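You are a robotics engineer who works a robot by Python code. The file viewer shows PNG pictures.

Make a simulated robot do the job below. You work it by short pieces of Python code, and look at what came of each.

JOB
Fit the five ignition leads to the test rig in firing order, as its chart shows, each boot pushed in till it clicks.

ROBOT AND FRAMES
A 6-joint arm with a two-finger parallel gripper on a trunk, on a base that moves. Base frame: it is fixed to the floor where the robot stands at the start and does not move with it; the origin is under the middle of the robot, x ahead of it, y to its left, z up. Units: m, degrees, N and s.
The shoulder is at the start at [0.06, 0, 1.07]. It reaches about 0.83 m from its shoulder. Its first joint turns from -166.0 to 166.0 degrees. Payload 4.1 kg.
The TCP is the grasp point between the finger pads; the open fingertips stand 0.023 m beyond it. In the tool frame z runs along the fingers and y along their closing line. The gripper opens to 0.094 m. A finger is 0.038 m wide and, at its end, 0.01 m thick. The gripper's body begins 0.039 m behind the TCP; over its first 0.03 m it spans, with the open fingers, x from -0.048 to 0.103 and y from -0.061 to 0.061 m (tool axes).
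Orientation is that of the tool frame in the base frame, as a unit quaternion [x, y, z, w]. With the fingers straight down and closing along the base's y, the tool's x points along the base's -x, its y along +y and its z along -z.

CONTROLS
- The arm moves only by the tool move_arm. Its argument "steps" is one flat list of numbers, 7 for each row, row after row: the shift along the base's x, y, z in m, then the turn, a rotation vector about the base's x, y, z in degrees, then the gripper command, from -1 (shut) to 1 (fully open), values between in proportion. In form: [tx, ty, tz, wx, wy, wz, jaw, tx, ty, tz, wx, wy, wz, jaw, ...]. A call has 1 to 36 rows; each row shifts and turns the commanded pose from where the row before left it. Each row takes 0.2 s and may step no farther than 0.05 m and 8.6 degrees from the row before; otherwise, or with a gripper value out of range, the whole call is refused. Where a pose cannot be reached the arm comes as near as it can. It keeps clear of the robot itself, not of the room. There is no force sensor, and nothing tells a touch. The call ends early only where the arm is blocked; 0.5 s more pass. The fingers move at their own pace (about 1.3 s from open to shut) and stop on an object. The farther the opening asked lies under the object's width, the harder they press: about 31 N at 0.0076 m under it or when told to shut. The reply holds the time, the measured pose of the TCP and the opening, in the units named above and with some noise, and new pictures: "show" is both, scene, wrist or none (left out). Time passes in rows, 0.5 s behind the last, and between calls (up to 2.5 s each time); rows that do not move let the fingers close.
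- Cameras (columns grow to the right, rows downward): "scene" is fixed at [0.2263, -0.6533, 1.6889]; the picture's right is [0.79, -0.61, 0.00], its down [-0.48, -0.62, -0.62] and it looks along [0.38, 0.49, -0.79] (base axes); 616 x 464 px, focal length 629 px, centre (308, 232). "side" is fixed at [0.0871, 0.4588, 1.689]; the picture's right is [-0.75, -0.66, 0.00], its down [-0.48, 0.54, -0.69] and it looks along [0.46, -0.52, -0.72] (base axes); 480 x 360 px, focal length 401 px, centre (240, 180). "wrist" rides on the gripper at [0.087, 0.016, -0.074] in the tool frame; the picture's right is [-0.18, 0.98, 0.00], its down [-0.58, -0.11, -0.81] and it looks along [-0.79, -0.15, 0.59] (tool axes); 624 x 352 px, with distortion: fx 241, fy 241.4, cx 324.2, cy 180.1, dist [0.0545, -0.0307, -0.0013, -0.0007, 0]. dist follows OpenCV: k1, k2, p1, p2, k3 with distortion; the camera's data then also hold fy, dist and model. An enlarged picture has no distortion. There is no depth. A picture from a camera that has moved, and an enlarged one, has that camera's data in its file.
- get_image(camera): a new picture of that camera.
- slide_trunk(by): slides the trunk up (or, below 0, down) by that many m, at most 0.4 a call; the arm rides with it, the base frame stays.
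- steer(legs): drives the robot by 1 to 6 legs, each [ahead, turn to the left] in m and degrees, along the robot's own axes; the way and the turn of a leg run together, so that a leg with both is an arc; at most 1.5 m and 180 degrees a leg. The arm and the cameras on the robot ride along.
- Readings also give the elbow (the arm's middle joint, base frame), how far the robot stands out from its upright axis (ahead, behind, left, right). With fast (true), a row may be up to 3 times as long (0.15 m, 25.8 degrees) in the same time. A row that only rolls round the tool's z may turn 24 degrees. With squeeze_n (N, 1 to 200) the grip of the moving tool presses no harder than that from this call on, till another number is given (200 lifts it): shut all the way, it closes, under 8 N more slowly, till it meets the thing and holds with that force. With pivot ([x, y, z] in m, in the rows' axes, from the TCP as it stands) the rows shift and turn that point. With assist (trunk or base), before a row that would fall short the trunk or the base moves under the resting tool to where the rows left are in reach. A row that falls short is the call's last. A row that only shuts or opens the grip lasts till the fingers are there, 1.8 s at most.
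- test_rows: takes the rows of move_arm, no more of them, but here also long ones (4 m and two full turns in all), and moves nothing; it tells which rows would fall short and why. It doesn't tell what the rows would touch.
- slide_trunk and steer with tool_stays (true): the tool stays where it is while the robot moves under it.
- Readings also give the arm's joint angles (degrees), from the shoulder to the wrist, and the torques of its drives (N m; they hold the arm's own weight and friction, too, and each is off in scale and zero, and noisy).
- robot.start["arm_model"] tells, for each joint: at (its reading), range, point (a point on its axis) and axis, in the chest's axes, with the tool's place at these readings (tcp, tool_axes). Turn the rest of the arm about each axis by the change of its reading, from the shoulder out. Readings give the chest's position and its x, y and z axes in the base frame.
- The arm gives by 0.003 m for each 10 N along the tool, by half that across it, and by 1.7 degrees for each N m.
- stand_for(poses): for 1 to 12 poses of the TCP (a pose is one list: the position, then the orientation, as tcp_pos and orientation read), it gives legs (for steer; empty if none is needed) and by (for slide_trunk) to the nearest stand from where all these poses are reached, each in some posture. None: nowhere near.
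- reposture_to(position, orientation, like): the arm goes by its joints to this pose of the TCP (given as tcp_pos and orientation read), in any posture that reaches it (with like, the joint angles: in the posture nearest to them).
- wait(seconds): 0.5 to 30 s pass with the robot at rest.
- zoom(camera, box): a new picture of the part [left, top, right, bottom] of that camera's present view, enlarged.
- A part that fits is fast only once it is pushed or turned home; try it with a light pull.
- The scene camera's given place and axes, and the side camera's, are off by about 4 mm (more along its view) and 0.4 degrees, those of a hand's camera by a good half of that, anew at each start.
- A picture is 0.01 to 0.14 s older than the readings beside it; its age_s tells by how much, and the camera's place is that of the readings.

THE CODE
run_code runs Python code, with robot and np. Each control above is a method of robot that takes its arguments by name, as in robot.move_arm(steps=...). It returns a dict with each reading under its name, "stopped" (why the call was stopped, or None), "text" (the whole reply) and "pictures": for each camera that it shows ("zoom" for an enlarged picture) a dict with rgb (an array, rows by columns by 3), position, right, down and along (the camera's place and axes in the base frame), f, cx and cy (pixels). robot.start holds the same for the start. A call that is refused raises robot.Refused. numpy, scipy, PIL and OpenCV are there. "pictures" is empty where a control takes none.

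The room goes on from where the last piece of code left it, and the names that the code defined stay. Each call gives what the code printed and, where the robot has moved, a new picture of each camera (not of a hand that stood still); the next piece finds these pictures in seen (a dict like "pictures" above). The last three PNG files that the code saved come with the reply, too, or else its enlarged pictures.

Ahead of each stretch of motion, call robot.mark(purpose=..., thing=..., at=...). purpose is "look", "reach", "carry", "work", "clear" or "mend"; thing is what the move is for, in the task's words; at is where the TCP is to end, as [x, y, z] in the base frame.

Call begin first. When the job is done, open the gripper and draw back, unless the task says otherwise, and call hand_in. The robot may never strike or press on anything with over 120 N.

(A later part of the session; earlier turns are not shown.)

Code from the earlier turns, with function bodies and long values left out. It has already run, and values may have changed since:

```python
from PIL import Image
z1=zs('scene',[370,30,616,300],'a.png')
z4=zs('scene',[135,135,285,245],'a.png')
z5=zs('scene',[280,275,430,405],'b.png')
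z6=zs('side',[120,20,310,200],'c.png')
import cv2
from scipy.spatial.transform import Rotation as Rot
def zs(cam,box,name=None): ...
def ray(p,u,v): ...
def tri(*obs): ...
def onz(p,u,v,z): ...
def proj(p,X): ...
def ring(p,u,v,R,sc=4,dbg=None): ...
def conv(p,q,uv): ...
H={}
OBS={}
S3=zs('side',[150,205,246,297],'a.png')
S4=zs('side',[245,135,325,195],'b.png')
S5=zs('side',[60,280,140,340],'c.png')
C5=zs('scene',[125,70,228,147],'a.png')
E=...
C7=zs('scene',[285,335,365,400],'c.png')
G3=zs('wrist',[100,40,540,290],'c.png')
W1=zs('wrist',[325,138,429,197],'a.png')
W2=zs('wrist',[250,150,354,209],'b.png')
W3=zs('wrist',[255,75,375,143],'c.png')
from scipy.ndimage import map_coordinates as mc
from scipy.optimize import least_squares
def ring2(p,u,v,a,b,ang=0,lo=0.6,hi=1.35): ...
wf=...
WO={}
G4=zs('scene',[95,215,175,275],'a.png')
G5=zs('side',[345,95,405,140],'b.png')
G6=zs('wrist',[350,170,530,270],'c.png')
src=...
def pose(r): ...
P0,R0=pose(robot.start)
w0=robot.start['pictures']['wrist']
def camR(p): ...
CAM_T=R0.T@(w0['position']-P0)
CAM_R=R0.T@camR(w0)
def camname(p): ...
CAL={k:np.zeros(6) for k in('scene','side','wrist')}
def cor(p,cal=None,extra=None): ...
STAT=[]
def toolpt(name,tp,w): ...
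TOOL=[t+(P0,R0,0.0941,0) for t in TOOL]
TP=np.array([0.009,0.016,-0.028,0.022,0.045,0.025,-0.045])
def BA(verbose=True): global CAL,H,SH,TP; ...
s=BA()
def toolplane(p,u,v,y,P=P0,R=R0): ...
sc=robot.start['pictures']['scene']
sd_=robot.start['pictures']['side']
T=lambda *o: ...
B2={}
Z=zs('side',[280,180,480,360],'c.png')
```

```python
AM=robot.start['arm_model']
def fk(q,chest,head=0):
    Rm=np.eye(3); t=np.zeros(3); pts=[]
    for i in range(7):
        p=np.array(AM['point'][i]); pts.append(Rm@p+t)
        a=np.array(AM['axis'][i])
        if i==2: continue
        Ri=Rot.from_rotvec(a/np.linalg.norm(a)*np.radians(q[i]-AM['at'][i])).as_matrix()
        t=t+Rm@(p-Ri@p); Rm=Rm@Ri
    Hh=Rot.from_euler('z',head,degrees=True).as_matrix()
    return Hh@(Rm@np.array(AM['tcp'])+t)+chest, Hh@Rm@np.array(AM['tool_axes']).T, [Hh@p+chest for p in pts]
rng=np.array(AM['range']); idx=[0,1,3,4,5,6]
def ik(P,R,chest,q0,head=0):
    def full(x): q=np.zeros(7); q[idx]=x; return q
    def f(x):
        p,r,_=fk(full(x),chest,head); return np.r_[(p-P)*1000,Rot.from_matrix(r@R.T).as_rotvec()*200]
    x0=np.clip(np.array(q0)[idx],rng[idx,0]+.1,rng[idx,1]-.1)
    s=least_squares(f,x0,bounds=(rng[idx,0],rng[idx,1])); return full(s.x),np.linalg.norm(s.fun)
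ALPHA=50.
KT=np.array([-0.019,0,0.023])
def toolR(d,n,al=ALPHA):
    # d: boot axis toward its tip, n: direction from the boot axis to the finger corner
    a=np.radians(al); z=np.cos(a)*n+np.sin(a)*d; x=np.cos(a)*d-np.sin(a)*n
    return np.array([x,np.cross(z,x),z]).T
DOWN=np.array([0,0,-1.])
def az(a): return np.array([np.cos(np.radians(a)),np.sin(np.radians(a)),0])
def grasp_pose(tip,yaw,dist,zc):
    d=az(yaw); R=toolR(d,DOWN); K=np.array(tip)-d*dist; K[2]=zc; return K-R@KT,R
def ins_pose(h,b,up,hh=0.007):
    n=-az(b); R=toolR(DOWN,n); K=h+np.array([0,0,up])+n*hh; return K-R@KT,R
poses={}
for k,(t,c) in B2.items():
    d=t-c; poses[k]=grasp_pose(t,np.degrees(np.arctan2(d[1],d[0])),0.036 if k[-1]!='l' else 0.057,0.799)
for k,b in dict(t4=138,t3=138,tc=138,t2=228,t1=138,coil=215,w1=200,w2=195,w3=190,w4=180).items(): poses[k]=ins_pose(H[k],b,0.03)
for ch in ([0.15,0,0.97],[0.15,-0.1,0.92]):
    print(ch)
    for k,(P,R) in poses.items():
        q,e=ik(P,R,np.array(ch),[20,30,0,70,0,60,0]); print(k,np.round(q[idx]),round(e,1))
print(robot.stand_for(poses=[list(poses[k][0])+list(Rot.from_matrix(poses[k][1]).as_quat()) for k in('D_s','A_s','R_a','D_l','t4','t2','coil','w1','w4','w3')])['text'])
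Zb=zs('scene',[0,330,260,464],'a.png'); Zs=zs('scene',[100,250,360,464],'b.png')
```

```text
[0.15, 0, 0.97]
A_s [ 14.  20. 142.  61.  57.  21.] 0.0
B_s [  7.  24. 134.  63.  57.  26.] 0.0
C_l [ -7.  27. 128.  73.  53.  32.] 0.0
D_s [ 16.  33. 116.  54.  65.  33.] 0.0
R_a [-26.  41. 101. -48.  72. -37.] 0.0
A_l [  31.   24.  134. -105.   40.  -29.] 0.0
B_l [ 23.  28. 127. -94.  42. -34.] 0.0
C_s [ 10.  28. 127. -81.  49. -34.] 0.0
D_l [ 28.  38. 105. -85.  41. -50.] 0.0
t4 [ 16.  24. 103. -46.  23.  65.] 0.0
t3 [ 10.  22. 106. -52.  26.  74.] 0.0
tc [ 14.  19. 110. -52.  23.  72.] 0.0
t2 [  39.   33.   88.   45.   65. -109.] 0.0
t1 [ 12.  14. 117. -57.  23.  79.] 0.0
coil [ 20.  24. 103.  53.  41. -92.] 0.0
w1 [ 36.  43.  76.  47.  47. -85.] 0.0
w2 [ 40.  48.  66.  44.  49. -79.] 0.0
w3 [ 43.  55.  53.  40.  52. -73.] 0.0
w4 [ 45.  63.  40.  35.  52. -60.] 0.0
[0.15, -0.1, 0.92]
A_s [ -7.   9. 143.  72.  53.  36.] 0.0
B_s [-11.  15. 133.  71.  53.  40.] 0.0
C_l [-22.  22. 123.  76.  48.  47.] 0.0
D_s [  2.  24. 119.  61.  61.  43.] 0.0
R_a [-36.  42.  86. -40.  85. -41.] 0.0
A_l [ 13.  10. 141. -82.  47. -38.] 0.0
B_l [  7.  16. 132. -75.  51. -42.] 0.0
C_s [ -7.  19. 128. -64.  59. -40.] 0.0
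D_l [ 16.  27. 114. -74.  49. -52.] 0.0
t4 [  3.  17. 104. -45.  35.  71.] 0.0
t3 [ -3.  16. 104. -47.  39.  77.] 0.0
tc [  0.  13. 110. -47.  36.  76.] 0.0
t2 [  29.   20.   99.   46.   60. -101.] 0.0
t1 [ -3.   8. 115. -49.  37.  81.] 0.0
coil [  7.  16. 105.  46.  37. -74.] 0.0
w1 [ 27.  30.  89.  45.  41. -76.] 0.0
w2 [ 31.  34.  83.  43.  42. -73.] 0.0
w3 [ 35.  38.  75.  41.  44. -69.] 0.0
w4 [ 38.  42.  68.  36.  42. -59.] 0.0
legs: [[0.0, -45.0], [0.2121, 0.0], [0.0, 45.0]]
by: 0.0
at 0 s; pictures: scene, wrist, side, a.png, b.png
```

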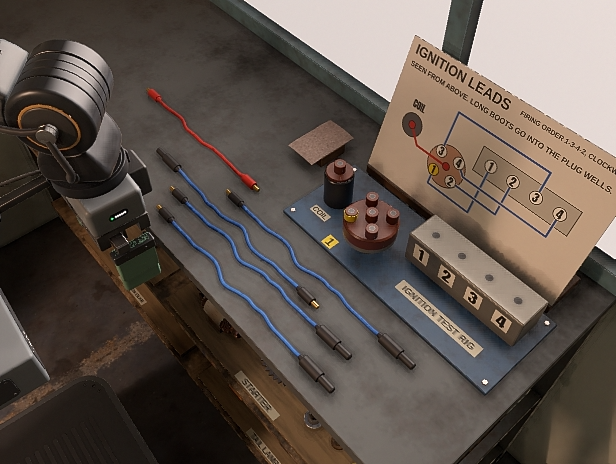

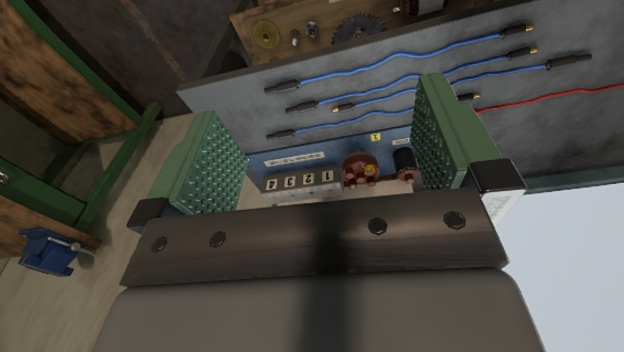

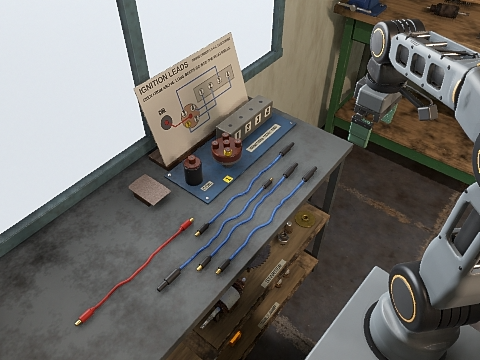

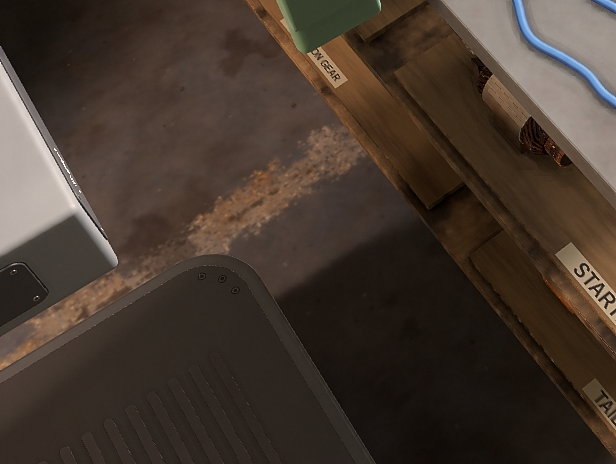

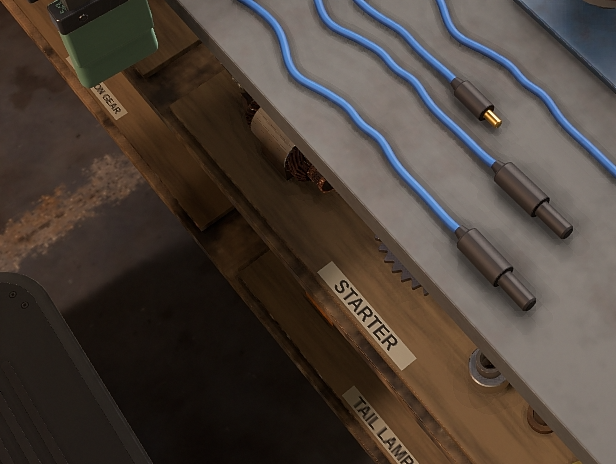

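```python
a=T((Zs,367,315),(Z,68,187)); print('starter',a)
print('tail',T((Zs,352,388),(Z,75,245)))
z1_=a[0][2]
print('shelf1 edge',onz(cor(Zs),320,300,z1_),onz(cor(Zs),440,425,z1_),onz(cor(Z),180,70,z1_),onz(cor(Z),0,292,z1_))
z2_=T((Zs,352,388),(Z,75,245))[0][2]
print('shelf2 edge',onz(cor(Zs),200,240,z2_),onz(cor(Z),157,160,z2_),onz(cor(Z),15,350,z2_))
for z in(0,0.2,0.3): print(z,onz(cor(Zb),240,255,z),onz(cor(Zb),375,463,z),onz(cor(Zb),0,370,z))
def quat(R): return list(Rot.from_matrix(R).as_quat())
Zr=zs('scene',[255,105,365,185],'a.png')
```

```text
starter (array([ 0.4791, -0.1609,  0.4505]), [0.00024143312468058654, 0.00024143312468062343])
tail (array([ 0.4491, -0.1547,  0.289 ]), [0.004470593540680928, 0.004470593540680994])
shelf1 edge [ 0.4522 -0.1208  0.4505] [ 0.4717 -0.2881  0.4505] [ 0.4757 -0.5122  0.4505] [0.4428 0.0582 0.4505]
shelf2 edge [0.4142 0.0898 0.289 ] [ 0.4339 -0.4108  0.289 ] [0.403  0.0642 0.289 ]
0 [0.2475 0.3395 0.    ] [0.2544 0.0193 0.    ] [-0.0371  0.377   0.    ]
0.2 [0.2454 0.2223 0.2   ] [ 0.2515 -0.06    0.2   ] [-0.0054  0.2554  0.2   ]
0.3 [0.2444 0.1637 0.3   ] [ 0.25   -0.0996  0.3   ] [0.0104 0.1945 0.3   ]
at 0 s; pictures: a.png
```

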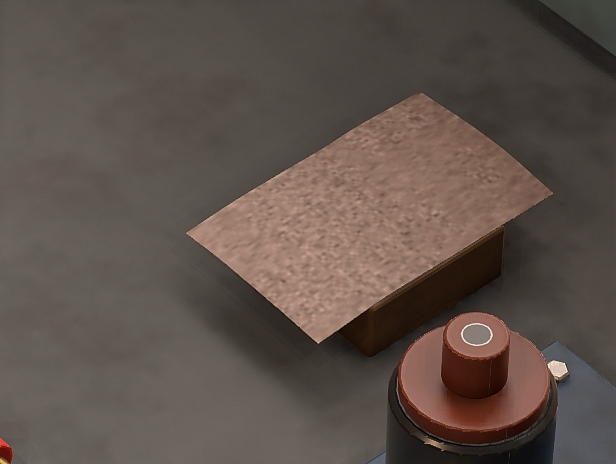

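```python
from scipy.spatial.transform import Slerp
ST={'P':P0.copy(),'R':R0.copy(),'jaw':1.0,'last':robot.start}
def jaw(w): return float(np.clip(w/0.047-1,-1,1))
def report(r):
    P,R=pose(r); ST['last']=r
    print('t',r['time_s'],'stop',r['stopped'],'tcp',P,'err mm',np.round((P-ST['P'])*1e3,1),'rot',np.round(np.degrees(Rot.from_matrix(R@ST['R'].T).as_rotvec()),2),'w',r['grip_width'],'q',r['joint angles'],'tq',r['joint torques'],'chest',r['chest position'])
def sync(r): ST['P'],ST['R']=pose(r); ST['last']=r
def plan(wps,v=0.04,w=7.5,smooth=True):
    # wps: list of (P,R,jaw); one flowing path through them
    Ps=[ST['P']]+[np.array(a[0]) for a in wps]; Rs=[ST['R']]+[a[1] for a in wps]; Js=[ST['jaw']]+[a[2] for a in wps]
    dP=[];dR=[];dJ=[]
    for i in range(len(wps)):
        rv=Rot.from_matrix(Rs[i+1]@Rs[i].T).as_rotvec()
        vv=wps[i][3] if len(wps[i])>3 else v
        n=max(1,int(np.ceil(max(np.linalg.norm(Ps[i+1]-Ps[i])/vv,np.degrees(np.linalg.norm(rv))/w)-1e-6)))
        for k in range(1,n+1):
            dP.append(Ps[i]+(Ps[i+1]-Ps[i])*k/n); dR.append(Rot.from_rotvec(rv*k/n).as_matrix()@Rs[i]); dJ.append(Js[i+1])
    return list(zip(dP,dR,dJ))
def rows_of(seq):
    P,R=ST['P'],ST['R']; out=[]
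    for p,r,j in seq:
        out+=list(p-P)+list(np.degrees(Rot.from_matrix(r@R.T).as_rotvec()))+[j]; P,R=p,r
    return [float(x) for x in out]
def check(seq):
    q=np.array(ST['last']['joint angles']); ch=np.array(ST['last']['chest position']); hd=ST['last']['robot x, y, heading'][2]; mx=0;me=0;mn=180
    for p,r,j in seq:
        q2,e=ik(p,r,ch,q,hd); mx=max(mx,np.abs(q2-q).max()); me=max(me,e); mn=min(mn,abs(q2[5])); q=q2
    print('rows',len(seq),'max dq',round(mx,1),'max err',round(me,2),'min pitch',round(mn),'end q',np.round(q)); return me
def run(seq,**kw):
    while seq:
        part,seq=seq[:36],seq[36:]
        r=robot.move_arm(steps=rows_of(part),**kw); ST['P'],ST['R'],ST['jaw']=part[-1]; report(r)
        if r['stopped']: print(r['text']); break
    return r
def mark(p,t,at): robot.mark(purpose=p,thing=t,at=[round(float(x),4) for x in at])
Pg,Rg=poses['D_s']; Ph=Pg+np.array([0,0,0.04])
mark('reach','short boot of the first blue ignition lead',Ph)
r=robot.steer(legs=[[0.15,0]]); sync(r); report(r); print(r['robot x, y, heading'],r['stands out'])
r=robot.slide_trunk(by=-0.12); sync(r); report(r)
seq=plan([(Ph,Rg,jaw(0.036))]); check(seq); print(robot.test_rows(steps=rows_of(seq))['text'])
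```

```text
t 1.6 stop None tcp [ 0.466  -0.2118  1.1734] err mm [0. 0. 0.] rot [0. 0. 0.] w 0.0941 q [39.1, -7.5, 0.0, 109.4, 0.0, 78.1, -39.1] tq [-0.23, -5.3, -0.27, -7.35, 0.06, -0.02, 0.01] chest [0.15, -0.0007, 1.0686]
[0.1476, 0.0041, -0.1] [0.371, 0.255, 0.276, 0.271]
t 3.6 stop None tcp [ 0.4652 -0.2094  1.053 ] err mm [0. 0. 0.] rot [0. 0. 0.] w 0.0941 q [39.2, -7.4, 0.0, 109.6, 0.0, 77.8, -39.2] tq [0.22, -4.92, -0.16, -7.42, 0.0, -0.12, 0.0] chest [0.1498, 0.0002, 0.9526]
rows 14 max dq 8.5 max err 0.0 min pitch 70 end q [ 16.  25.   0. 116.  51.  70.  40.]
every row is in reach
at 4 s; pictures: scene, wrist, side
```

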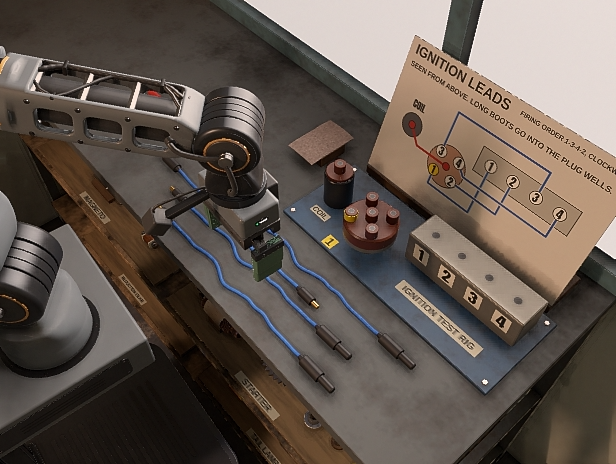

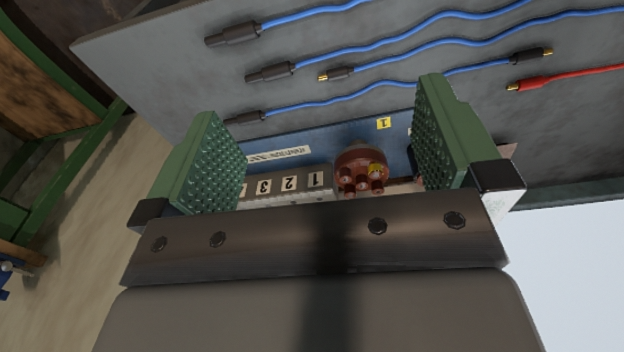

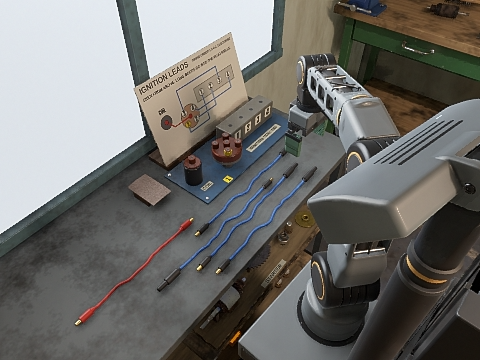

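```python
def campose(p):
    R=camR(p)@CAM_R.T; return p['position']-R@CAM_T,R
for i in range(3):
    w=robot.get_image(camera='wrist')['pictures']['wrist']; P,R=campose(w); print(P,np.degrees(Rot.from_matrix(R@R0.T).as_rotvec()))
print(pose(ST['last'])[0],ST['last']['orientation']); print(campose(seen['wrist'])[0])
print(fk(ST['last']['joint angles'],np.array(ST['last']['chest position']),ST['last']['robot x, y, heading'][2])[0])
def zat(cam,X,half=None,name=None):
    base=robot.get_image(camera=cam)['pictures'][cam]; u,v=proj(cor(base),X); h,w=base['rgb'].shape[:2]
    hw=half or w/12; hh=hw*h/w
    u=np.clip(u,hw,w-hw); v=np.clip(v,hh,h-hh)
    return zs(cam,[float(u-hw),float(v-hh),float(u+hw),float(v+hh)],name)
W4=zat('wrist',H['tc'],name='a.png')
W5=zs('wrist',[470,35,574,94],'b.png')
G8=zs('scene',[215,195,318,272],'c.png')
for k in('t1','t2','t3','t4','tc'): print(k,proj(cor(W4),H[k]))
```

```text
[ 0.4663 -0.2109  1.0521] [ 0.1385  0.0024 -0.0943]
[ 0.4663 -0.2109  1.0521] [ 0.1385  0.0024 -0.0943]
[ 0.4663 -0.2109  1.0521] [ 0.1385  0.0024 -0.0943]
[ 0.4652 -0.2094  1.053 ] [0.001, 1.0, 0.0, 0.0]
[ 0.4663 -0.2109  1.0521]
[ 0.4672 -0.2106  1.0541]
t1 [394.6344 111.4816]
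t2 [212.6361 138.4083]
t3 [407.7789 209.6497]
t4 [241.6512 232.0324]
tc [313.6377 175.2561]
at 4 s; pictures: a.png, b.png, c.png
```

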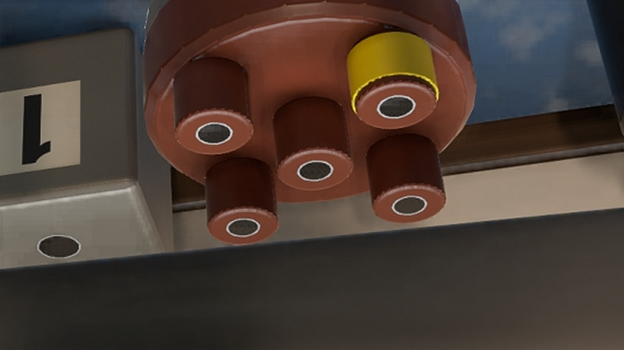

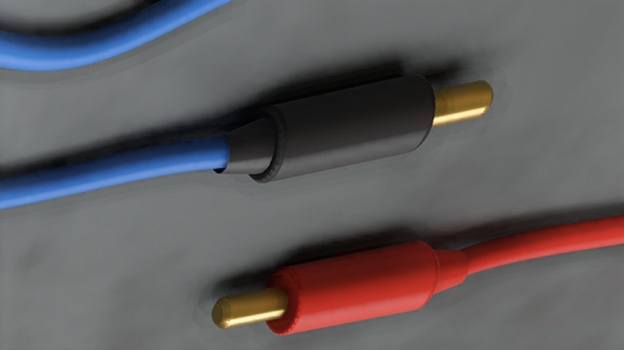

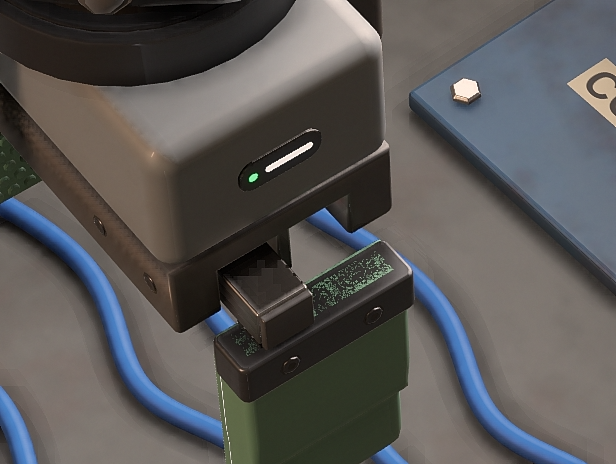

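```python
Pm=np.array(AM['tcp'])+[0,0,1.07]; Rm_=Rot.from_matrix(np.array(AM['tool_axes']).T).as_matrix()
oldT=CAM_T.copy(); CAM_T=Rm_.T@(w0['position']-Pm); CAM_R=Rm_.T@camR(w0); print(CAM_T)
TOOL=[t[:5]+(Pm,Rm_,0.094,0) for t in TOOL]
def addring(p,k,shot,sg=0.6,guess=None,verbose=True):
    q=cor(p); rad=0.00465 if k[0]!='w' else 0.0072
    c=proj(q,H[k]); pts=np.array([proj(q,H[k]+rad*az(a)) for a in range(0,360,15)],np.float32); e=cv2.fitEllipse(pts)
    g=c if guess is None else np.array(guess,float)
    cc,ee=ring2(p,g[0],g[1],e[1][0]/2,e[1][1]/2,e[2]); cc=cc-(np.array(e[0])-c)
    if verbose: print(k,cc,ee,np.round(e[1],1),'diff',cc-c)
    STAT.append((k,p,cc[0],cc[1],sg,shot))
for k,g in dict(t1=(396,106),t2=(213,133),t3=(409,205),t4=(243,227),tc=(315,170),w1=(59,246)).items(): addring(W4,k,1,guess=g)
P1,R1=campose(W4)
TOOL+=[(('f',1,-1),G8,292,365,1.2,P1,R1,0.094,1),(('f',-1,-1),G8,375,315,1.2,P1,R1,0.094,1),(('r1',0,-1),G8,150,281,1.5,P1,R1,0.094,1),(('r2',0,-1),G8,99.5,226,1.5,P1,R1,0.094,1)]
s=BA()
ST['P'],ST['R']=P1,R1
LOG=[]
def now():
    w=robot.get_image(camera='wrist')['pictures']['wrist']; P,R=campose(w); return P,R
_report=report
def report(r):
    _report(r); P,R=now(); Pr,Rr=pose(r); LOG.append((R.T@(Pr-P),Rot.from_matrix(R.T@Rr).as_rotvec()))
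    ST['mP'],ST['mR']=P,R
    print('   cam-pose',P,'err mm',np.round((P-ST['P'])*1e3,2),'rot',np.round(np.degrees(Rot.from_matrix(R@ST['R'].T).as_rotvec()),2))
mark('reach','short boot of the first blue ignition lead',Ph)
r=run(plan([(Ph,Rg,jaw(0.036))]))
```

```text
[ 0.0864  0.0163 -0.0737]
t1 [396.3007 107.0774] (21.3, 36.0) [21.  36.3] diff [ 1.6663 -4.4042]
t2 [214.181  133.7218] (20.6, 34.5) [20.3 34.8] diff [ 1.5449 -4.6865]
t3 [409.455  205.6239] (17.7, 32.7) [17.3 33. ] diff [ 1.6761 -4.0258]
t4 [243.1676 227.7184] (17.0, 31.5) [16.9 31.7] diff [ 1.5164 -4.314 ]
tc [315.234  170.9436] (19.0, 33.6) [18.8 33.8] diff [ 1.5963 -4.3125]
w1 [ 58.9753 246.9894] (23.1, 42.1) [22.7 43.2] diff [ 1.5199 -3.8569]
rms 0.3707790146436052 max 1.8822081090819331 116
scene [ 0.2828 -1.5765  8.2456] [ 0.0403  0.0155 -0.2886]
side [-2.7776  1.6623 -0.7182] [-0.3201  0.139  -0.0847]
wrist [3.1056 1.4032 2.5866] [ 0.0966 -0.0327  0.1028]
TP [ 0.01    0.0159 -0.0316  0.0263  0.0393  0.0216 -0.0468]
coil [ 0.7472 -0.0742  0.8966] [1.36 1.01 2.32]
t1 [ 0.6934 -0.1687  0.8967] [1.19 0.8  2.28]
t2 [ 0.6962 -0.2169  0.8967] [1.19 0.76 2.28]
t3 [ 0.7415 -0.1659  0.8967] [1.33 0.87 2.28]
t4 [ 0.7443 -0.214   0.8967] [1.33 0.83 2.28]
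tc [ 0.7188 -0.1914  0.8967] [1.26 0.81 2.28]
w1 [ 0.7842 -0.2779  0.8713] [1.48 0.89 2.4 ]
w2 [ 0.7873 -0.333   0.8713] [1.51 0.92 2.4 ]
w3 [ 0.7906 -0.388   0.8713] [1.54 0.98 2.4 ]
w4 [ 0.7937 -0.4431  0.8713] [1.57 1.07 2.4 ]
t 6.8 stop None tcp [0.5946 0.0253 0.8682] err mm [-1.2  0.7 -0.1] rot [0.01 0.49 0.04] w 0.0359 q [15.6, 25.1, 0.0, 115.7, 50.7, 69.7, 40.5] tq [0.32, -9.6, -0.31, -5.46, 0.52, 0.76, -0.02] chest [0.1497, 0.0002, 0.9526]
   cam-pose [0.5957 0.0253 0.868 ] err mm [-0.07  0.7  -0.37] rot [-0.15  0.45  0.1 ]
at 7 s; pictures: scene, wrist, side
```

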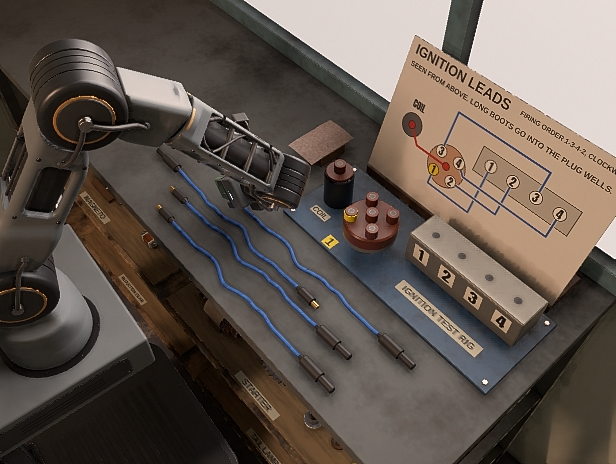

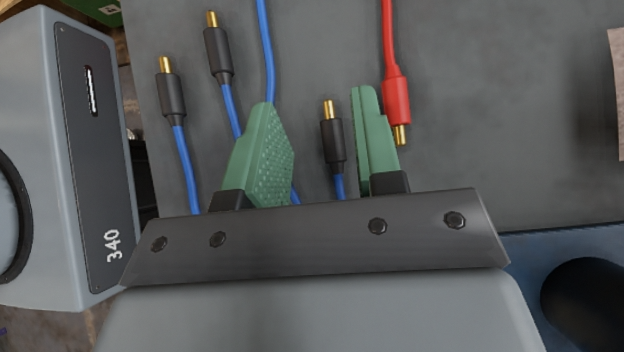

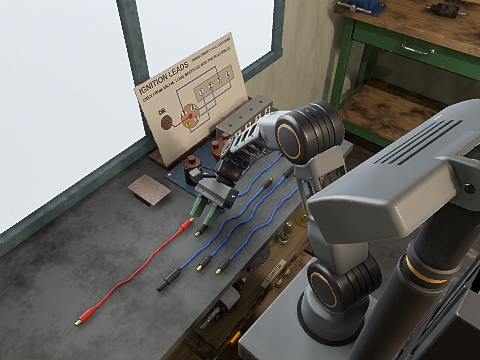

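```python
W6=zs('wrist',[250,85,420,205],'a.png')
G9=zat('side',np.array([0.595,0.04,0.85]),name='b.png')
W7=zs('wrist',[140,0,310,130],'c.png')
print(campose(W6))
```

```text
(array([0.5957, 0.0253, 0.868 ]), array([[-0.0173,  0.9993, -0.0328],
       [ 0.6443,  0.0363,  0.7639],
       [ 0.7645, -0.0079, -0.6445]]))
at 7 s; pictures: a.png, b.png, c.png
```

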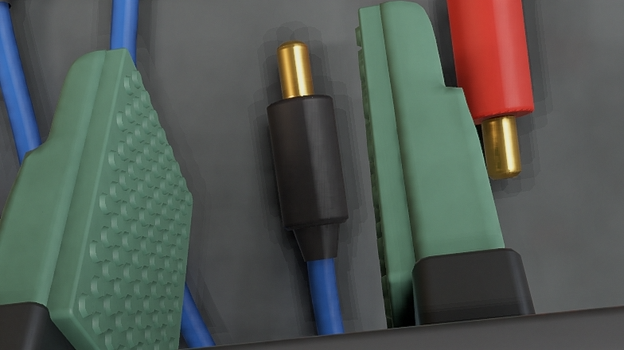

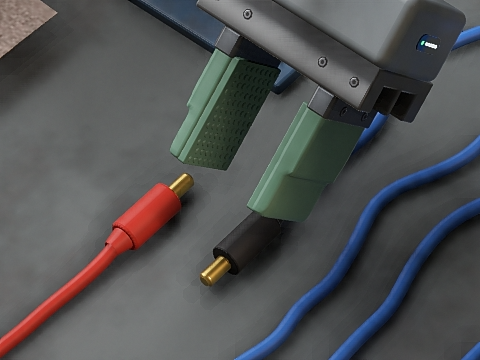

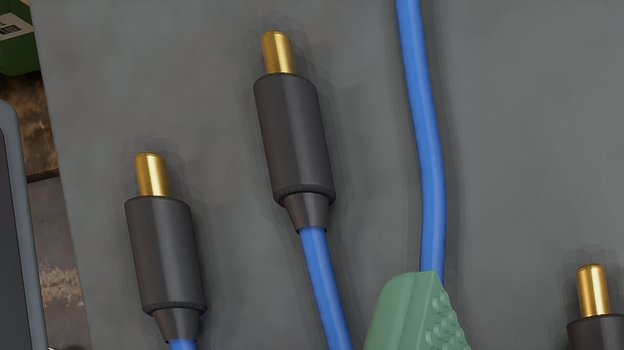

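```python
from scipy.ndimage import gaussian_filter
DIM={'s':np.array([0.004,0.013,0.008,0.031]),'l':np.array([0.0065,0.026,0.0098,0.041])}
def segs(D):
    rp,lp,rb,lb=D; ch=0.001; cb=0.0007
    return [[(0,rp-ch),(ch,rp),(lp,rp)],[(lp,rb-cb),(lp+cb,rb),(lp+lb-cb,rb),(lp+lb,rb-cb)],[(lp+lb,rb*0.72),(lp+lb+0.008,0.004)]]
def projN(q,X):
    Y=X-q['position']; z=Y@q['along']; return np.c_[q['cx']+q['f']*(Y@q['right'])/z,q['cy']+q['f']*(Y@q['down'])/z]
def frame(d,ref):
    e1=np.cross(d,ref); e1/=np.linalg.norm(e1); return e1,np.cross(d,e1)
def outline(q,tip,d,D):
    ref=tip-q['position']; ref/=np.linalg.norm(ref); e1,e2=frame(d,ref); A=np.linspace(0,2*np.pi,72,endpoint=False); hulls=[];out=[]
    for si,sg in enumerate(segs(D)):
        ids=[(j,a) for j in range(len(sg)) for a in A]
        X=np.array([tip-d*sg[j][0]+sg[j][1]*(np.cos(a)*e1+np.sin(a)*e2) for j,a in ids]); U=projN(q,X)
        h=cv2.convexHull(U.astype(np.float32),returnPoints=False)[:,0]; hulls.append((U[h],[ids[i] for i in h]))
    for si,(U,ids) in enumerate(hulls[:2]):
        cen=U.mean(0); per=np.linalg.norm(U-np.roll(U,1,0),axis=1).sum(); step=per/60; acc=0
        for i in range(len(U)):
            a,b=U[i],U[(i+1)%len(U)]; L=np.linalg.norm(b-a)
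            if L<1e-6: continue
            n=np.array([(b-a)[1],-(b-a)[0]])/L
            if n@(a-cen)<0: n=-n
            while acc<L:
                t=acc/L; pt=a+(b-a)*t; acc+=step
                if any(cv2.pointPolygonTest(hulls[o][0].astype(np.float32),(float(pt[0]),float(pt[1])),True)>-2 for o in range(3) if o!=si): continue
                out.append((si,ids[i],ids[(i+1)%len(U)],t,pt,n))
            acc-=L
    return out,ref
def evalpts(q,tip,d,D,out,ref):
    e1,e2=frame(d,ref); S=segs(D)
    def g(k):
        sr=np.array([S[o[0]][o[k][0]] for o in out]); a=np.array([o[k][1] for o in out])
        return projN(q,tip-np.outer(sr[:,0],d)+sr[:,1:2]*(np.outer(np.cos(a),e1)+np.outer(np.sin(a),e2)))
    t=np.array([o[3] for o in out])[:,None]; return g(1)*(1-t)+g(2)*t
def edges(p,out,rng_,mask=None):
    if '_g' not in p: p['_g']=np.stack([gaussian_filter(np.sqrt(p['rgb'][...,c].astype(float)+5),0.8) for c in range(3)],-1)
    g=p['_g']; h,w=g.shape[:2]; res=[]; tt=np.arange(-rng_,rng_+.01,0.25)
    for o in out:
        pt,n=o[4],o[5]
        if not(rng_+2<pt[0]<w-rng_-2 and rng_+2<pt[1]<h-rng_-2): continue
        if mask is not None and not mask(o): continue
        xs=pt[0]-0.5+tt*n[0]; ys=pt[1]-0.5+tt*n[1]
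        V=np.stack([mc(g[...,c],[ys,xs],order=1) for c in range(3)],-1); C=V**2-5
        if np.mean((C[:,1]>1.13*C[:,0]+3)&(C[:,1]>1.05*C[:,2]))>0.1: continue
        G=np.linalg.norm(V[4:]-V[:-4],axis=1); t2=tt[2:-2]; Gw=G*np.exp(-0.5*(t2/(rng_*0.9))**2); i=np.argmax(Gw)
        if G[i]<0.12 or i==0 or i==len(G)-1: continue
        lo,hi=max(0,i-4),min(len(G),i+5); ww=np.maximum(G[lo:hi]-0.6*G[i],0); t0=(ww*t2[lo:hi]).sum()/ww.sum()
        res.append((o,pt+t0*n,min(1,G[i]/0.5)))
    return res
def fitboot(pics,tip,d,kind,freeD=False,sp=0.01,sd=0.3,rngs=(7,4,2.5,2),masks=None,name=None,verbose=True,extra=None):
    tip=np.array(tip,float); d=np.array(d,float)/np.linalg.norm(d); D=DIM[kind].copy(); tip0,d0=tip.copy(),d.copy(); qs=[cor(p) for p in pics]
    for rg in rngs:
        dat=[]
        for i,(p,q) in enumerate(zip(pics,qs)):
            out,ref=outline(q,tip,d,D); pxmm=q['f']/((tip-q['position'])@q['along'])/1000
            e=edges(p,out,rg*max(1,pxmm/5),masks[i] if masks else None)
            if e: dat.append((q,[a[0] for a in e],ref,np.array([a[1] for a in e]),np.array([a[0][5] for a in e]),np.array([a[2] for a in e])/max(1,pxmm/5)))
        b1,b2=frame(d,np.array([0.3,0.5,0.81]) if abs(d[2])<0.7 else np.array([1.,0,0]))
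        def un(x):
            dd=d+x[3]*b1*30+x[4]*b2*30; return tip+x[:3],dd/np.linalg.norm(dd),(D+x[5:9] if freeD else D)
        def f(x):
            t,dd,DD=un(x); r=[((evalpts(q,t,dd,DD,o,ref)-tg)*n).sum(1)*w/0.6 for q,o,ref,tg,n,w in dat]
            return np.concatenate(r+[(t-tip0)/sp,(dd-d0)/sd]+([extra(t,dd)] if extra else []))
        s=least_squares(f,np.zeros(9 if freeD else 5),x_scale=1e-4,diff_step=None,loss='cauchy',f_scale=1.5); tip,d,D=un(s.x)
    sdv=np.sqrt(np.diag(np.linalg.pinv(s.jac.T@s.jac)))
    if verbose: print('tip',tip,'d',d,'D',D*1e3 if freeD else '','n',[len(a[1]) for a in dat],'med',np.median(np.abs(s.fun)).round(2),'sd mm',np.round(sdv[:3]*1e3,2),'deg',np.round(np.degrees(sdv[3:5]*30),2))
    if name:
        ims=[]
        for p,q in zip(pics,qs):
            out,_=outline(q,tip,d,D); U=np.array([o[4] for o in out]); c=(U.max(0)+U.min(0))/2; hw=max((U.max(0)-U.min(0)).max()*0.7,30); k=200/hw
            im=cv2.warpAffine(p['rgb'],np.array([[k,0,200-(c[0]-.5)*k],[0,k,200-(c[1]-.5)*k]]),(400,400),flags=cv2.INTER_CUBIC)
            for u in U: cv2.circle(im,tuple(np.round((u-c)*k+200).astype(int).tolist()),1,(0,255,255),-1)
            ims.append(im)
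        Image.fromarray(np.hstack(ims)).save(name)
    return tip,d,D
def init_boot(k):
    t,c=E[k]; Tt=T(*[(p,*uv) for p,uv in t])[0]; Cc=T(*[(p,*uv) for p,uv in c])[0]; d=Tt-Cc; d[2]=0; return Tt,d/np.linalg.norm(d)
t,d=init_boot('D_s'); a=fitboot([z4,S3,G9],t,d,'s',freeD=True,name='a.png')
b=fitboot([W5,W6],a[0],a[1],'s',freeD=True,name='b.png')
t,d=init_boot('B_l'); c=fitboot([z5,S4,W3],t,d,'l',freeD=True,name='c.png')
```

```text
tip [0.5939 0.0678 0.8036] d [-0.0613  0.9981 -0.0091] D [ 3.4267 13.8723  8.0101 29.7614] n [76, 79, 80] med 0.32 sd mm [0.08 0.08 0.13] deg [0.47 0.41]
tip [0.5941 0.069  0.8035] d [-0.0811  0.9961  0.0358] D [ 3.1147 13.8323  8.1193 29.3421] n [80, 84] med 0.55 sd mm [0.04 0.05 0.08] deg [0.15 0.16]
tip [ 0.5553 -0.3374  0.8056] d [ 0.0909 -0.9958 -0.0106] D [ 6.1875 27.4496  9.4635 40.0894] n [92, 81, 90] med 0.46 sd mm [0.12 0.08 0.22] deg [0.31 0.26]
at 7 s; pictures: a.png, b.png, c.png
```

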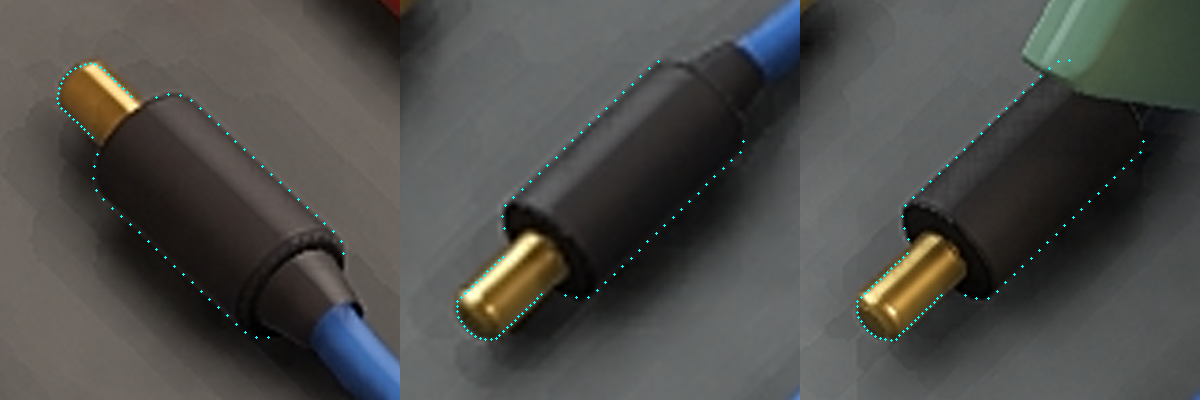

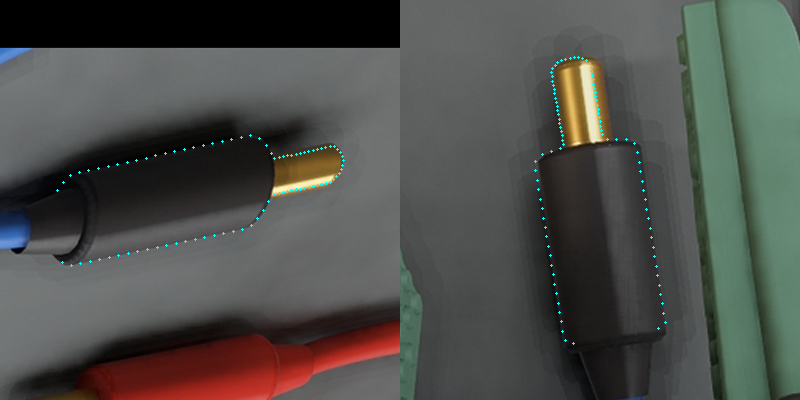

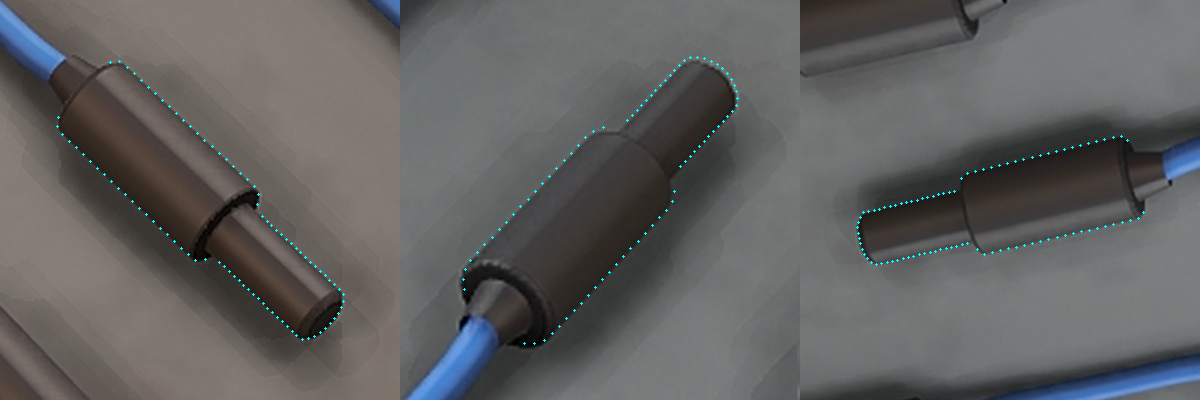

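```python
def edges(p,out,rng_,mask=None,kind='s'):
    if '_g' not in p:
        p['_g']=np.stack([gaussian_filter(np.sqrt(p['rgb'][...,c].astype(float)+5),0.8) for c in range(3)],-1)
        f=p['rgb'].astype(float); p['_c']=gaussian_filter(np.clip((f[...,1]-f[...,2])/(f[...,1]+f[...,2]+20),-0.05,0.28),0.8)*10
    g=p['_g']; h,w=g.shape[:2]; res=[]; tt=np.arange(-rng_,rng_+.01,0.25)
    for o in out:
        pt,n=o[4],o[5]
        if not(rng_+2<pt[0]<w-rng_-2 and rng_+2<pt[1]<h-rng_-2): continue
        if mask is not None and not mask(o): continue
        xs=pt[0]-0.5+tt*n[0]; ys=pt[1]-0.5+tt*n[1]
        V=np.stack([mc(g[...,c],[ys,xs],order=1) for c in range(3)],-1); C=V**2-5
        if np.mean((C[:,1]>1.13*C[:,0]+3)&(C[:,1]>1.05*C[:,2]))>0.1: continue
        if o[0]==0 and KIND[0]=='s':
            c=mc(p['_c'],[ys,xs],order=1); G=np.maximum(c[:-4]-c[4:],0)
        else: G=np.linalg.norm(V[4:]-V[:-4],axis=1)
        t2=tt[2:-2]; Gw=G*np.exp(-0.5*(t2/(rng_*0.9))**2); i=np.argmax(Gw)
        if G[i]<0.12 or i==0 or i==len(G)-1: continue
        lo,hi=max(0,i-4),min(len(G),i+5); ww=np.maximum(G[lo:hi]-0.6*G[i],0); t0=(ww*t2[lo:hi]).sum()/ww.sum()
        res.append((o,pt+t0*n,min(1,G[i]/0.5)))
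    return res
KIND=['s']; _fb=fitboot
def fitboot(pics,tip,d,kind,**kw):
    KIND[0]=kind; return _fb(pics,tip,d,kind,**kw)
DIM={'s':np.array([0.004,0.014,0.008,0.030]),'l':np.array([0.00625,0.028,0.0095,0.040])}
t,d=init_boot('D_s'); a=fitboot([z4,S3,G9],t,d,'s',freeD=True)
b=fitboot([W5,W6],a[0],a[1],'s',freeD=True,name='b.png')
for k,p in(('A_s',[z4,S3,W7]),('B_s',[z4,S3,W7]),('R_a',[z4,S3,G9]),('C_s',[z5,S4,W3])):
    t,d=init_boot(k); fitboot(p,t,d,'s',freeD=True,name='a.png' if k=='B_s' else None)
for k,p in(('A_l',[z5,S4,W3,C7]),('D_l',[z5,S4,W3]),('C_l',[z4,S3])):
    t,d=init_boot(k); fitboot(p,t,d,'l',freeD=True)
for k in('t1','t3','tc','w1','w2'):
    o=OBS[k][0]; q=cor(o[0]); e=ring2(o[0],o[1],o[2],*( (17,13) if k[0]=='t' else (26,20)))[1]; print(k,max(e)*((H[k]-q['position'])@q['along'])/q['f'])
```

```text
Traceback (most recent call last):
  File "code19", line 25, in <module>
    t,d=init_boot('D_s'); a=fitboot([z4,S3,G9],t,d,'s',freeD=True)
                            ~~~~~~~^^^^^^^^^^^^^^^^^^^^^^^^^^^^^^^
  File "code19", line 23, in fitboot
    KIND[0]=kind; return _fb(pics,tip,d,kind,**kw)
                         ~~~^^^^^^^^^^^^^^^^^^^^^^
  File "code18", line 56, in fitboot
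    e=edges(p,out,rg*max(1,pxmm/5),masks[i] if masks else None)
  File "code19", line 14, in edges
    c=mc(p['_c'],[ys,xs],order=1); G=np.maximum(c[:-4]-c[4:],0)
         ~^^^^^^
KeyError: '_c'
at 7 s; pictures: none, as the robot has not moved
```

```python
for p in (z4,S3,G9,W5,W6,z5,S4,W3): p.pop('_g',None)
t,d=init_boot('D_s'); a=fitboot([z4,S3,G9],t,d,'s',freeD=True)
b=fitboot([W5,W6],a[0],a[1],'s',freeD=True,name='b.png')
for k,p in(('A_s',[z4,S3,W7]),('B_s',[z4,S3,W7]),('R_a',[z4,S3,G9]),('C_s',[z5,S4,W3])):
    t,d=init_boot(k); fitboot(p,t,d,'s',freeD=True,name='a.png' if k=='B_s' else None)
for k,p in(('A_l',[z5,S4,W3,C7]),('D_l',[z5,S4,W3]),('C_l',[z4,S3])):
    t,d=init_boot(k); fitboot(p,t,d,'l',freeD=True)
for k in('t1','t3','tc','w1','w2'):
    o=OBS[k][0]; q=cor(o[0]); e=ring2(o[0],o[1],o[2],*( (17,13) if k[0]=='t' else (26,20)))[1]; print(k,max(e)*((H[k]-q['position'])@q['along'])/q['f'])
```

```text
tip [0.5942 0.0674 0.8039] d [-0.0519  0.9987 -0.0004] D [ 3.8375 13.383   7.9831 29.9169] n [76, 78, 80] med 0.3 sd mm [0.08 0.07 0.14] deg [0.5  0.45]
tip [0.595  0.0693 0.8023] d [-0.0559  0.9984  0.0059] D [ 3.7127 14.209   8.1343 29.3003] n [81, 91] med 0.32 sd mm [0.03 0.06 0.06] deg [0.13 0.13]
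tip [0.473  0.1126 0.8044] d [-0.0554  0.9984  0.006 ] D [ 3.7879 13.62    8.1283 28.513 ] n [75, 79, 68] med 0.29 sd mm [0.05 0.09 0.06] deg [0.08 0.18]
tip [0.515  0.1378 0.804 ] d [-0.0854  0.9963  0.0055] D [ 3.7843 13.6489  8.0823 28.2945] n [74, 80, 66] med 0.39 sd mm [0.04 0.1  0.08] deg [0.09 0.22]
tip [0.6414 0.0316 0.8038] d [ 0.0624 -0.998  -0.0031] D [ 3.8418 13.5057  8.0682 29.5793] n [78, 79, 83] med 0.2 sd mm [0.08 0.08 0.13] deg [0.43 0.35]
tip [ 0.5725 -0.2367  0.804 ] d [ 0.0718 -0.9972 -0.0189] D [ 3.7441 13.5733  7.9883 29.9183] n [84, 74, 90] med 0.43 sd mm [0.09 0.07 0.17] deg [0.42 0.34]
tip [ 0.5001 -0.3635  0.8059] d [ 0.0615 -0.998  -0.0118] D [ 6.1673 27.5061  9.4726 39.8036] n [90, 77, 89, 95] med 0.51 sd mm [0.07 0.06 0.18] deg [0.23 0.25]
tip [ 0.6218 -0.4085  0.8052] d [ 0.067  -0.9977 -0.0142] D [ 6.1897 27.5213  9.4787 40.0628] n [91, 83, 88] med 0.42 sd mm [0.12 0.09 0.2 ] deg [0.3  0.23]
tip [0.5459 0.2395 0.805 ] d [-0.0518  0.9986 -0.0094] D [ 6.1654 27.6207  9.4776 40.0272] n [84, 83] med 0.18 sd mm [0.09 0.11 0.18] deg [0.3  0.29]
t1 0.00923610942044998
t3 0.00930096289888411
tc 0.00925071952366544
w1 0.014224286582659942
w2 0.014376599308944325
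at 7 s; pictures: b.png, a.png
```

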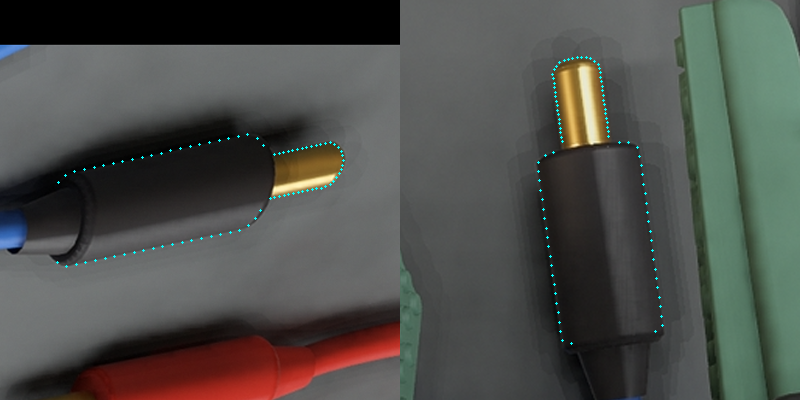

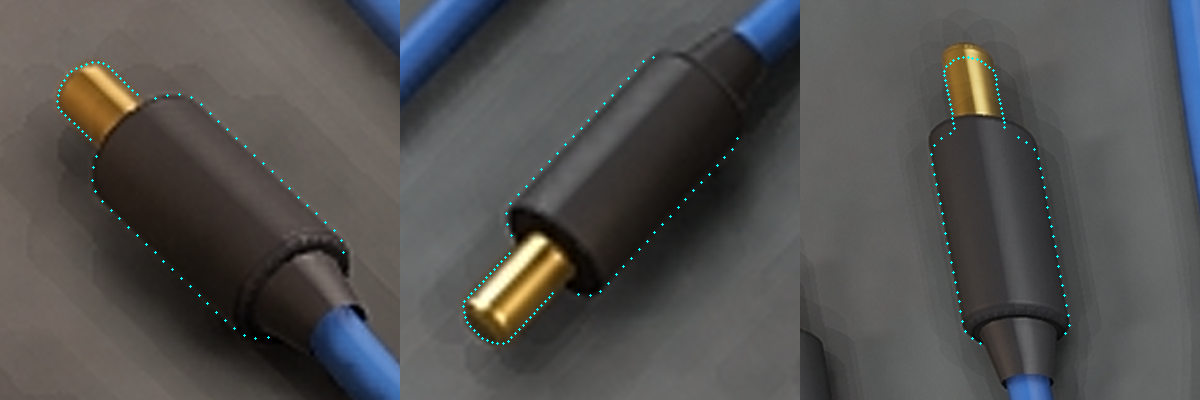

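```python
DIM={'s':np.array([0.00385,0.0136,0.008,0.030]),'l':np.array([0.0062,0.0276,0.0095,0.040])}
def addboot(k,p,shot,t,d,kind,sg=0.6):
    t1,d1,_=fitboot([p],t,d,kind,sp=0.004,sd=0.02,rngs=(14,7,4,2.5,2),verbose=False); q=cor(p)
    X=t1-d1*0.018; u=proj(q,X); STAT.append(('b'+k,p,u[0],u[1],sg,shot)); H.setdefault('b'+k,X); print(k,camname(p),X,np.round(u-proj(q,t-d*0.018),1))
for k,pp in dict(D_s=[(z4,None),(S3,None),(G9,None),(W5,1),(W6,2)],A_s=[(z4,None),(S3,None),(W7,2)],B_s=[(z4,None),(S3,None),(W7,2)],R_a=[(z4,None),(G9,None),(W5,1)],C_s=[(z5,None),(S4,None),(W3,0)]).items():
    t,d=init_boot(k); t,d,_=fitboot([pp[0][0],pp[1][0]],t,d,'s',verbose=False)
    for p,s_ in pp: addboot(k,p,s_,t,d,'s',sg=0.7)
P2,R2=campose(W6)
TOOL+=[(('r1',0,-1),G9,354.5,82.5,0.8,P2,R2,0.036,2),(('r2',0,-1),G9,323.5,62.5,0.8,P2,R2,0.036,2),(('r2',0,1),G9,248.5,14.5,0.8,P2,R2,0.036,2)]
s=BA(); print({k:np.round(np.r_[v[:3]*1e3,np.degrees(v[3:])],2) for k,v in SH.items()})
```

```text
D_s scene [0.5951 0.0495 0.8041] [-0. -0.]
D_s side [0.5957 0.049  0.803 ] [-0.1  0.1]
D_s side [0.5957 0.049  0.8028] [0.  0.4]
D_s wrist [0.5945 0.0497 0.8045] [ 3.6 -2. ]
D_s wrist [0.5964 0.0502 0.8056] [ 4.5 -4.6]
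A_s scene [0.4744 0.0958 0.803 ] [-0.1 -0.1]
A_s side [0.4562 0.1087 0.8399] [3.5 1.3]
A_s wrist [0.4757 0.0953 0.8066] [-1.2 -5.8]
B_s scene [0.517  0.1215 0.8023] [ 0. -0.]
B_s side [0.5146 0.1213 0.8028] [0.3 4.4]
B_s wrist [0.5178 0.1206 0.8063] [-0.  -7.8]
R_a scene [0.6397 0.0484 0.8052] [0.1 0.1]
R_a side [0.6402 0.0495 0.804 ] [ 0.1 -0.1]
R_a wrist [0.6399 0.0499 0.8041] [ 2.8 -1.1]
C_s scene [ 0.5719 -0.2179  0.8024] [ 0.1 -0.1]
C_s side [ 0.572  -0.2197  0.8023] [ 0.3 -0. ]
C_s wrist [ 0.571  -0.2189  0.8048] [-0.7  1.1]
rms 0.5620984662127972 max 4.2160340772919165 84
scene [-0.1654 -1.4784  6.7354] [ 0.1316  0.104  -0.3172]
side [-2.3894  0.7062  0.8111] [-0.2285  0.0986  0.0788]
wrist [3.3365 2.4004 2.2622] [-0.0623 -0.1068  0.1655]
TP [ 0.0099  0.0171 -0.0341  0.0257  0.0394  0.0216 -0.0479]
bA_s [0.4752 0.094  0.8064] [0.44 0.8  1.06]
bB_s [0.5174 0.1196 0.8057] [0.46 0.85 1.1 ]
bC_s [ 0.5725 -0.2191  0.8062] [0.58 0.56 1.26]
bD_s [0.5964 0.0485 0.807 ] [0.37 0.73 1.07]
bR_a [0.6416 0.0484 0.8069] [0.48 0.78 1.1 ]
coil [ 0.7479 -0.0751  0.8997] [0.56 0.66 1.09]
t1 [ 0.6942 -0.1695  0.8994] [0.54 0.56 1.13]
t2 [ 0.6969 -0.2176  0.8994] [0.58 0.55 1.13]
t3 [ 0.7423 -0.1667  0.8994] [0.61 0.61 1.13]
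t4 [ 0.745  -0.2148  0.8994] [0.64 0.59 1.13]
tc [ 0.7196 -0.1921  0.8994] [0.59 0.57 1.13]
w1 [ 0.7849 -0.2787  0.8742] [0.79 0.64 1.3 ]
w2 [ 0.788  -0.3337  0.8742] [0.84 0.65 1.3 ]
w3 [ 0.7912 -0.3887  0.8742] [0.9  0.67 1.3 ]
w4 [ 0.7943 -0.4438  0.8742] [0.96 0.71 1.3 ]
{0: array([-0.12, -0.03, -0.25,  0.05,  0.01,  0.  ]), 1: array([ 0.27, -0.05,  0.6 , -0.05, -0.02, -0.05]), 2: array([-0.16,  0.05, -0.19, -0.01, -0.  ,  0.  ])}
at 7 s; pictures: none, as the robot has not moved
```

```python
STAT[:]=[s_ for s_ in STAT if s_[0][0]!='b']
def addboot(k,p,shot,t,d,kind,sg=0.6):
    t1,d1,_=fitboot([p],t,d,kind,sp=0.003,sd=0.01,rngs=(7,4,2.5,2) if camname(p)=='wrist' else (4,2.5,2),verbose=False); q=cor(p)
    X=t1-d1*0.018; u=proj(q,X); STAT.append(('b'+k,p,u[0],u[1],sg,shot)); H.setdefault('b'+k,X); print(k,camname(p),X,np.round(u-proj(q,t-d*0.018),1))
BL=dict(D_s=[(z4,None),(S3,None),(G9,None),(W5,1),(W6,2)],A_s=[(z4,None),(S3,None),(W7,2)],B_s=[(z4,None),(S3,None),(W7,2)],R_a=[(z4,None),(G9,None),(W5,1)],C_s=[(z5,None),(S4,None),(W3,0)])
for k,pp in BL.items():
    t,d=init_boot(k); t,d,_=fitboot([pp[0][0],pp[1][0]],t,d,'s',verbose=False,rngs=(4,2.5,2))
    for p,s_ in pp: addboot(k,p,s_,t,d,'s',sg=0.7)
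s=BA(); print({k:np.round(np.r_[v[:3]*1e3,np.degrees(v[3:])],2) for k,v in SH.items()})
t,d=init_boot('D_s'); a=fitboot([z4,S3,G9,W5,W6],t,d,'s',name='a.png')
for uv in [(121,50),(193,195)]: print('L',toolplane(W6,*uv,-0.018,P2,R2))
for uv in [(247,207),(262,214),(303,221),(168,151),(183,164),(225,171)]: print([toolplane(G9,*uv,y,P2,R2) for y in ((-0.018,-0.028) if uv[0]>240 else (0.018,0.028))])
```

```text
D_s scene [0.5961 0.0483 0.8072] [-0.1  0.2]
D_s side [0.5971 0.0481 0.8064] [-0.6 -0.3]
D_s side [0.5974 0.0478 0.8057] [-0.8 -0.1]
D_s wrist [0.5961 0.0493 0.8061] [ 2.3 -3.6]
D_s wrist [0.5964 0.0487 0.806 ] [ 1.7 -1. ]
A_s scene [0.4753 0.0941 0.8066] [-0.1  0.3]
A_s side [0.4747 0.0947 0.8096] [-0.6 -0.5]
A_s wrist [0.4758 0.0939 0.807 ] [ 2.4 -1. ]
B_s scene [0.5179 0.1196 0.806 ] [-0.2  0.4]
B_s side [0.5178 0.119  0.808 ] [-0.6 -0.4]
B_s wrist [0.5178 0.1192 0.8066] [ 1.9 -0.9]
R_a scene [0.6413 0.0485 0.8068] [-0.1  0.6]
R_a side [0.6419 0.0484 0.8067] [-0.3 -0.3]
R_a wrist [0.6418 0.0497 0.8054] [ 1.2 -3.6]
C_s scene [ 0.5731 -0.2183  0.8043] [-0.   0.2]
C_s side [ 0.5733 -0.2202  0.805 ] [-0.2 -0.2]
C_s wrist [ 0.5725 -0.2194  0.8068] [-0.6  1. ]
rms 0.40275252498251807 max 2.0143236667050184 156
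scene [-1.1689 -1.13    7.9409] [ 0.1627  0.162  -0.2848]
side [-2.4471  0.4638  0.5645] [-0.2368  0.105   0.0834]
wrist [3.3236 2.4915 2.319 ] [-0.0637 -0.1044  0.1789]
TP [ 0.0099  0.0168 -0.034   0.0257  0.0393  0.0216 -0.048 ]
bA_s [0.4759 0.0938 0.8071] [0.43 0.79 1.06]
bB_s [0.5182 0.1186 0.8071] [0.43 0.82 1.05]
bC_s [ 0.5724 -0.219   0.8065] [0.58 0.56 1.25]
bD_s [0.5965 0.0484 0.8072] [0.37 0.73 1.07]
bR_a [0.6417 0.0484 0.807 ] [0.48 0.77 1.1 ]
coil [ 0.7479 -0.0752  0.8998] [0.56 0.66 1.08]
t1 [ 0.6941 -0.1695  0.8996] [0.54 0.56 1.13]
t2 [ 0.6968 -0.2175  0.8996] [0.57 0.54 1.13]
t3 [ 0.7422 -0.1667  0.8996] [0.61 0.6  1.13]
t4 [ 0.7449 -0.2148  0.8996] [0.64 0.59 1.13]
tc [ 0.7195 -0.1921  0.8996] [0.59 0.57 1.13]
w1 [ 0.7846 -0.2786  0.8745] [0.79 0.64 1.29]
w2 [ 0.7877 -0.3336  0.8745] [0.84 0.65 1.29]
w3 [ 0.7908 -0.3886  0.8745] [0.89 0.67 1.29]
w4 [ 0.7939 -0.4435  0.8745] [0.95 0.7  1.3 ]
{0: array([-0.09, -0.1 , -0.21,  0.06,  0.02,  0.  ]), 1: array([ 0.27, -0.  ,  0.57, -0.05, -0.03, -0.05]), 2: array([-0.18,  0.06, -0.21, -0.01, -0.  ,  0.  ])}
tip [0.5956 0.0664 0.8071] d [-0.0492  0.9985  0.0252] D  n [75, 73, 75, 50, 90] med 0.77 sd mm [0.04 0.03 0.08] deg [0.13 0.17]
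L [ 0.0207 -0.018   0.0185]
L [-0.017  -0.018   0.0226]
[array([ 0.0158, -0.018 ,  0.0241]), array([ 0.0346, -0.028 ,  0.0198])]
[array([ 0.0005, -0.018 ,  0.0263]), array([ 0.0196, -0.028 ,  0.022 ])]
[array([-0.0375, -0.018 ,  0.0269]), array([-0.0176, -0.028 ,  0.0226])]
[array([0.0356, 0.018 , 0.019 ]), array([0.0185, 0.028 , 0.0229])]
[array([0.019 , 0.018 , 0.0237]), array([0.0016, 0.028 , 0.0277])]
[array([-0.017 ,  0.018 ,  0.0237]), array([-0.0351,  0.028 ,  0.0277])]
at 7 s; pictures: a.png
```

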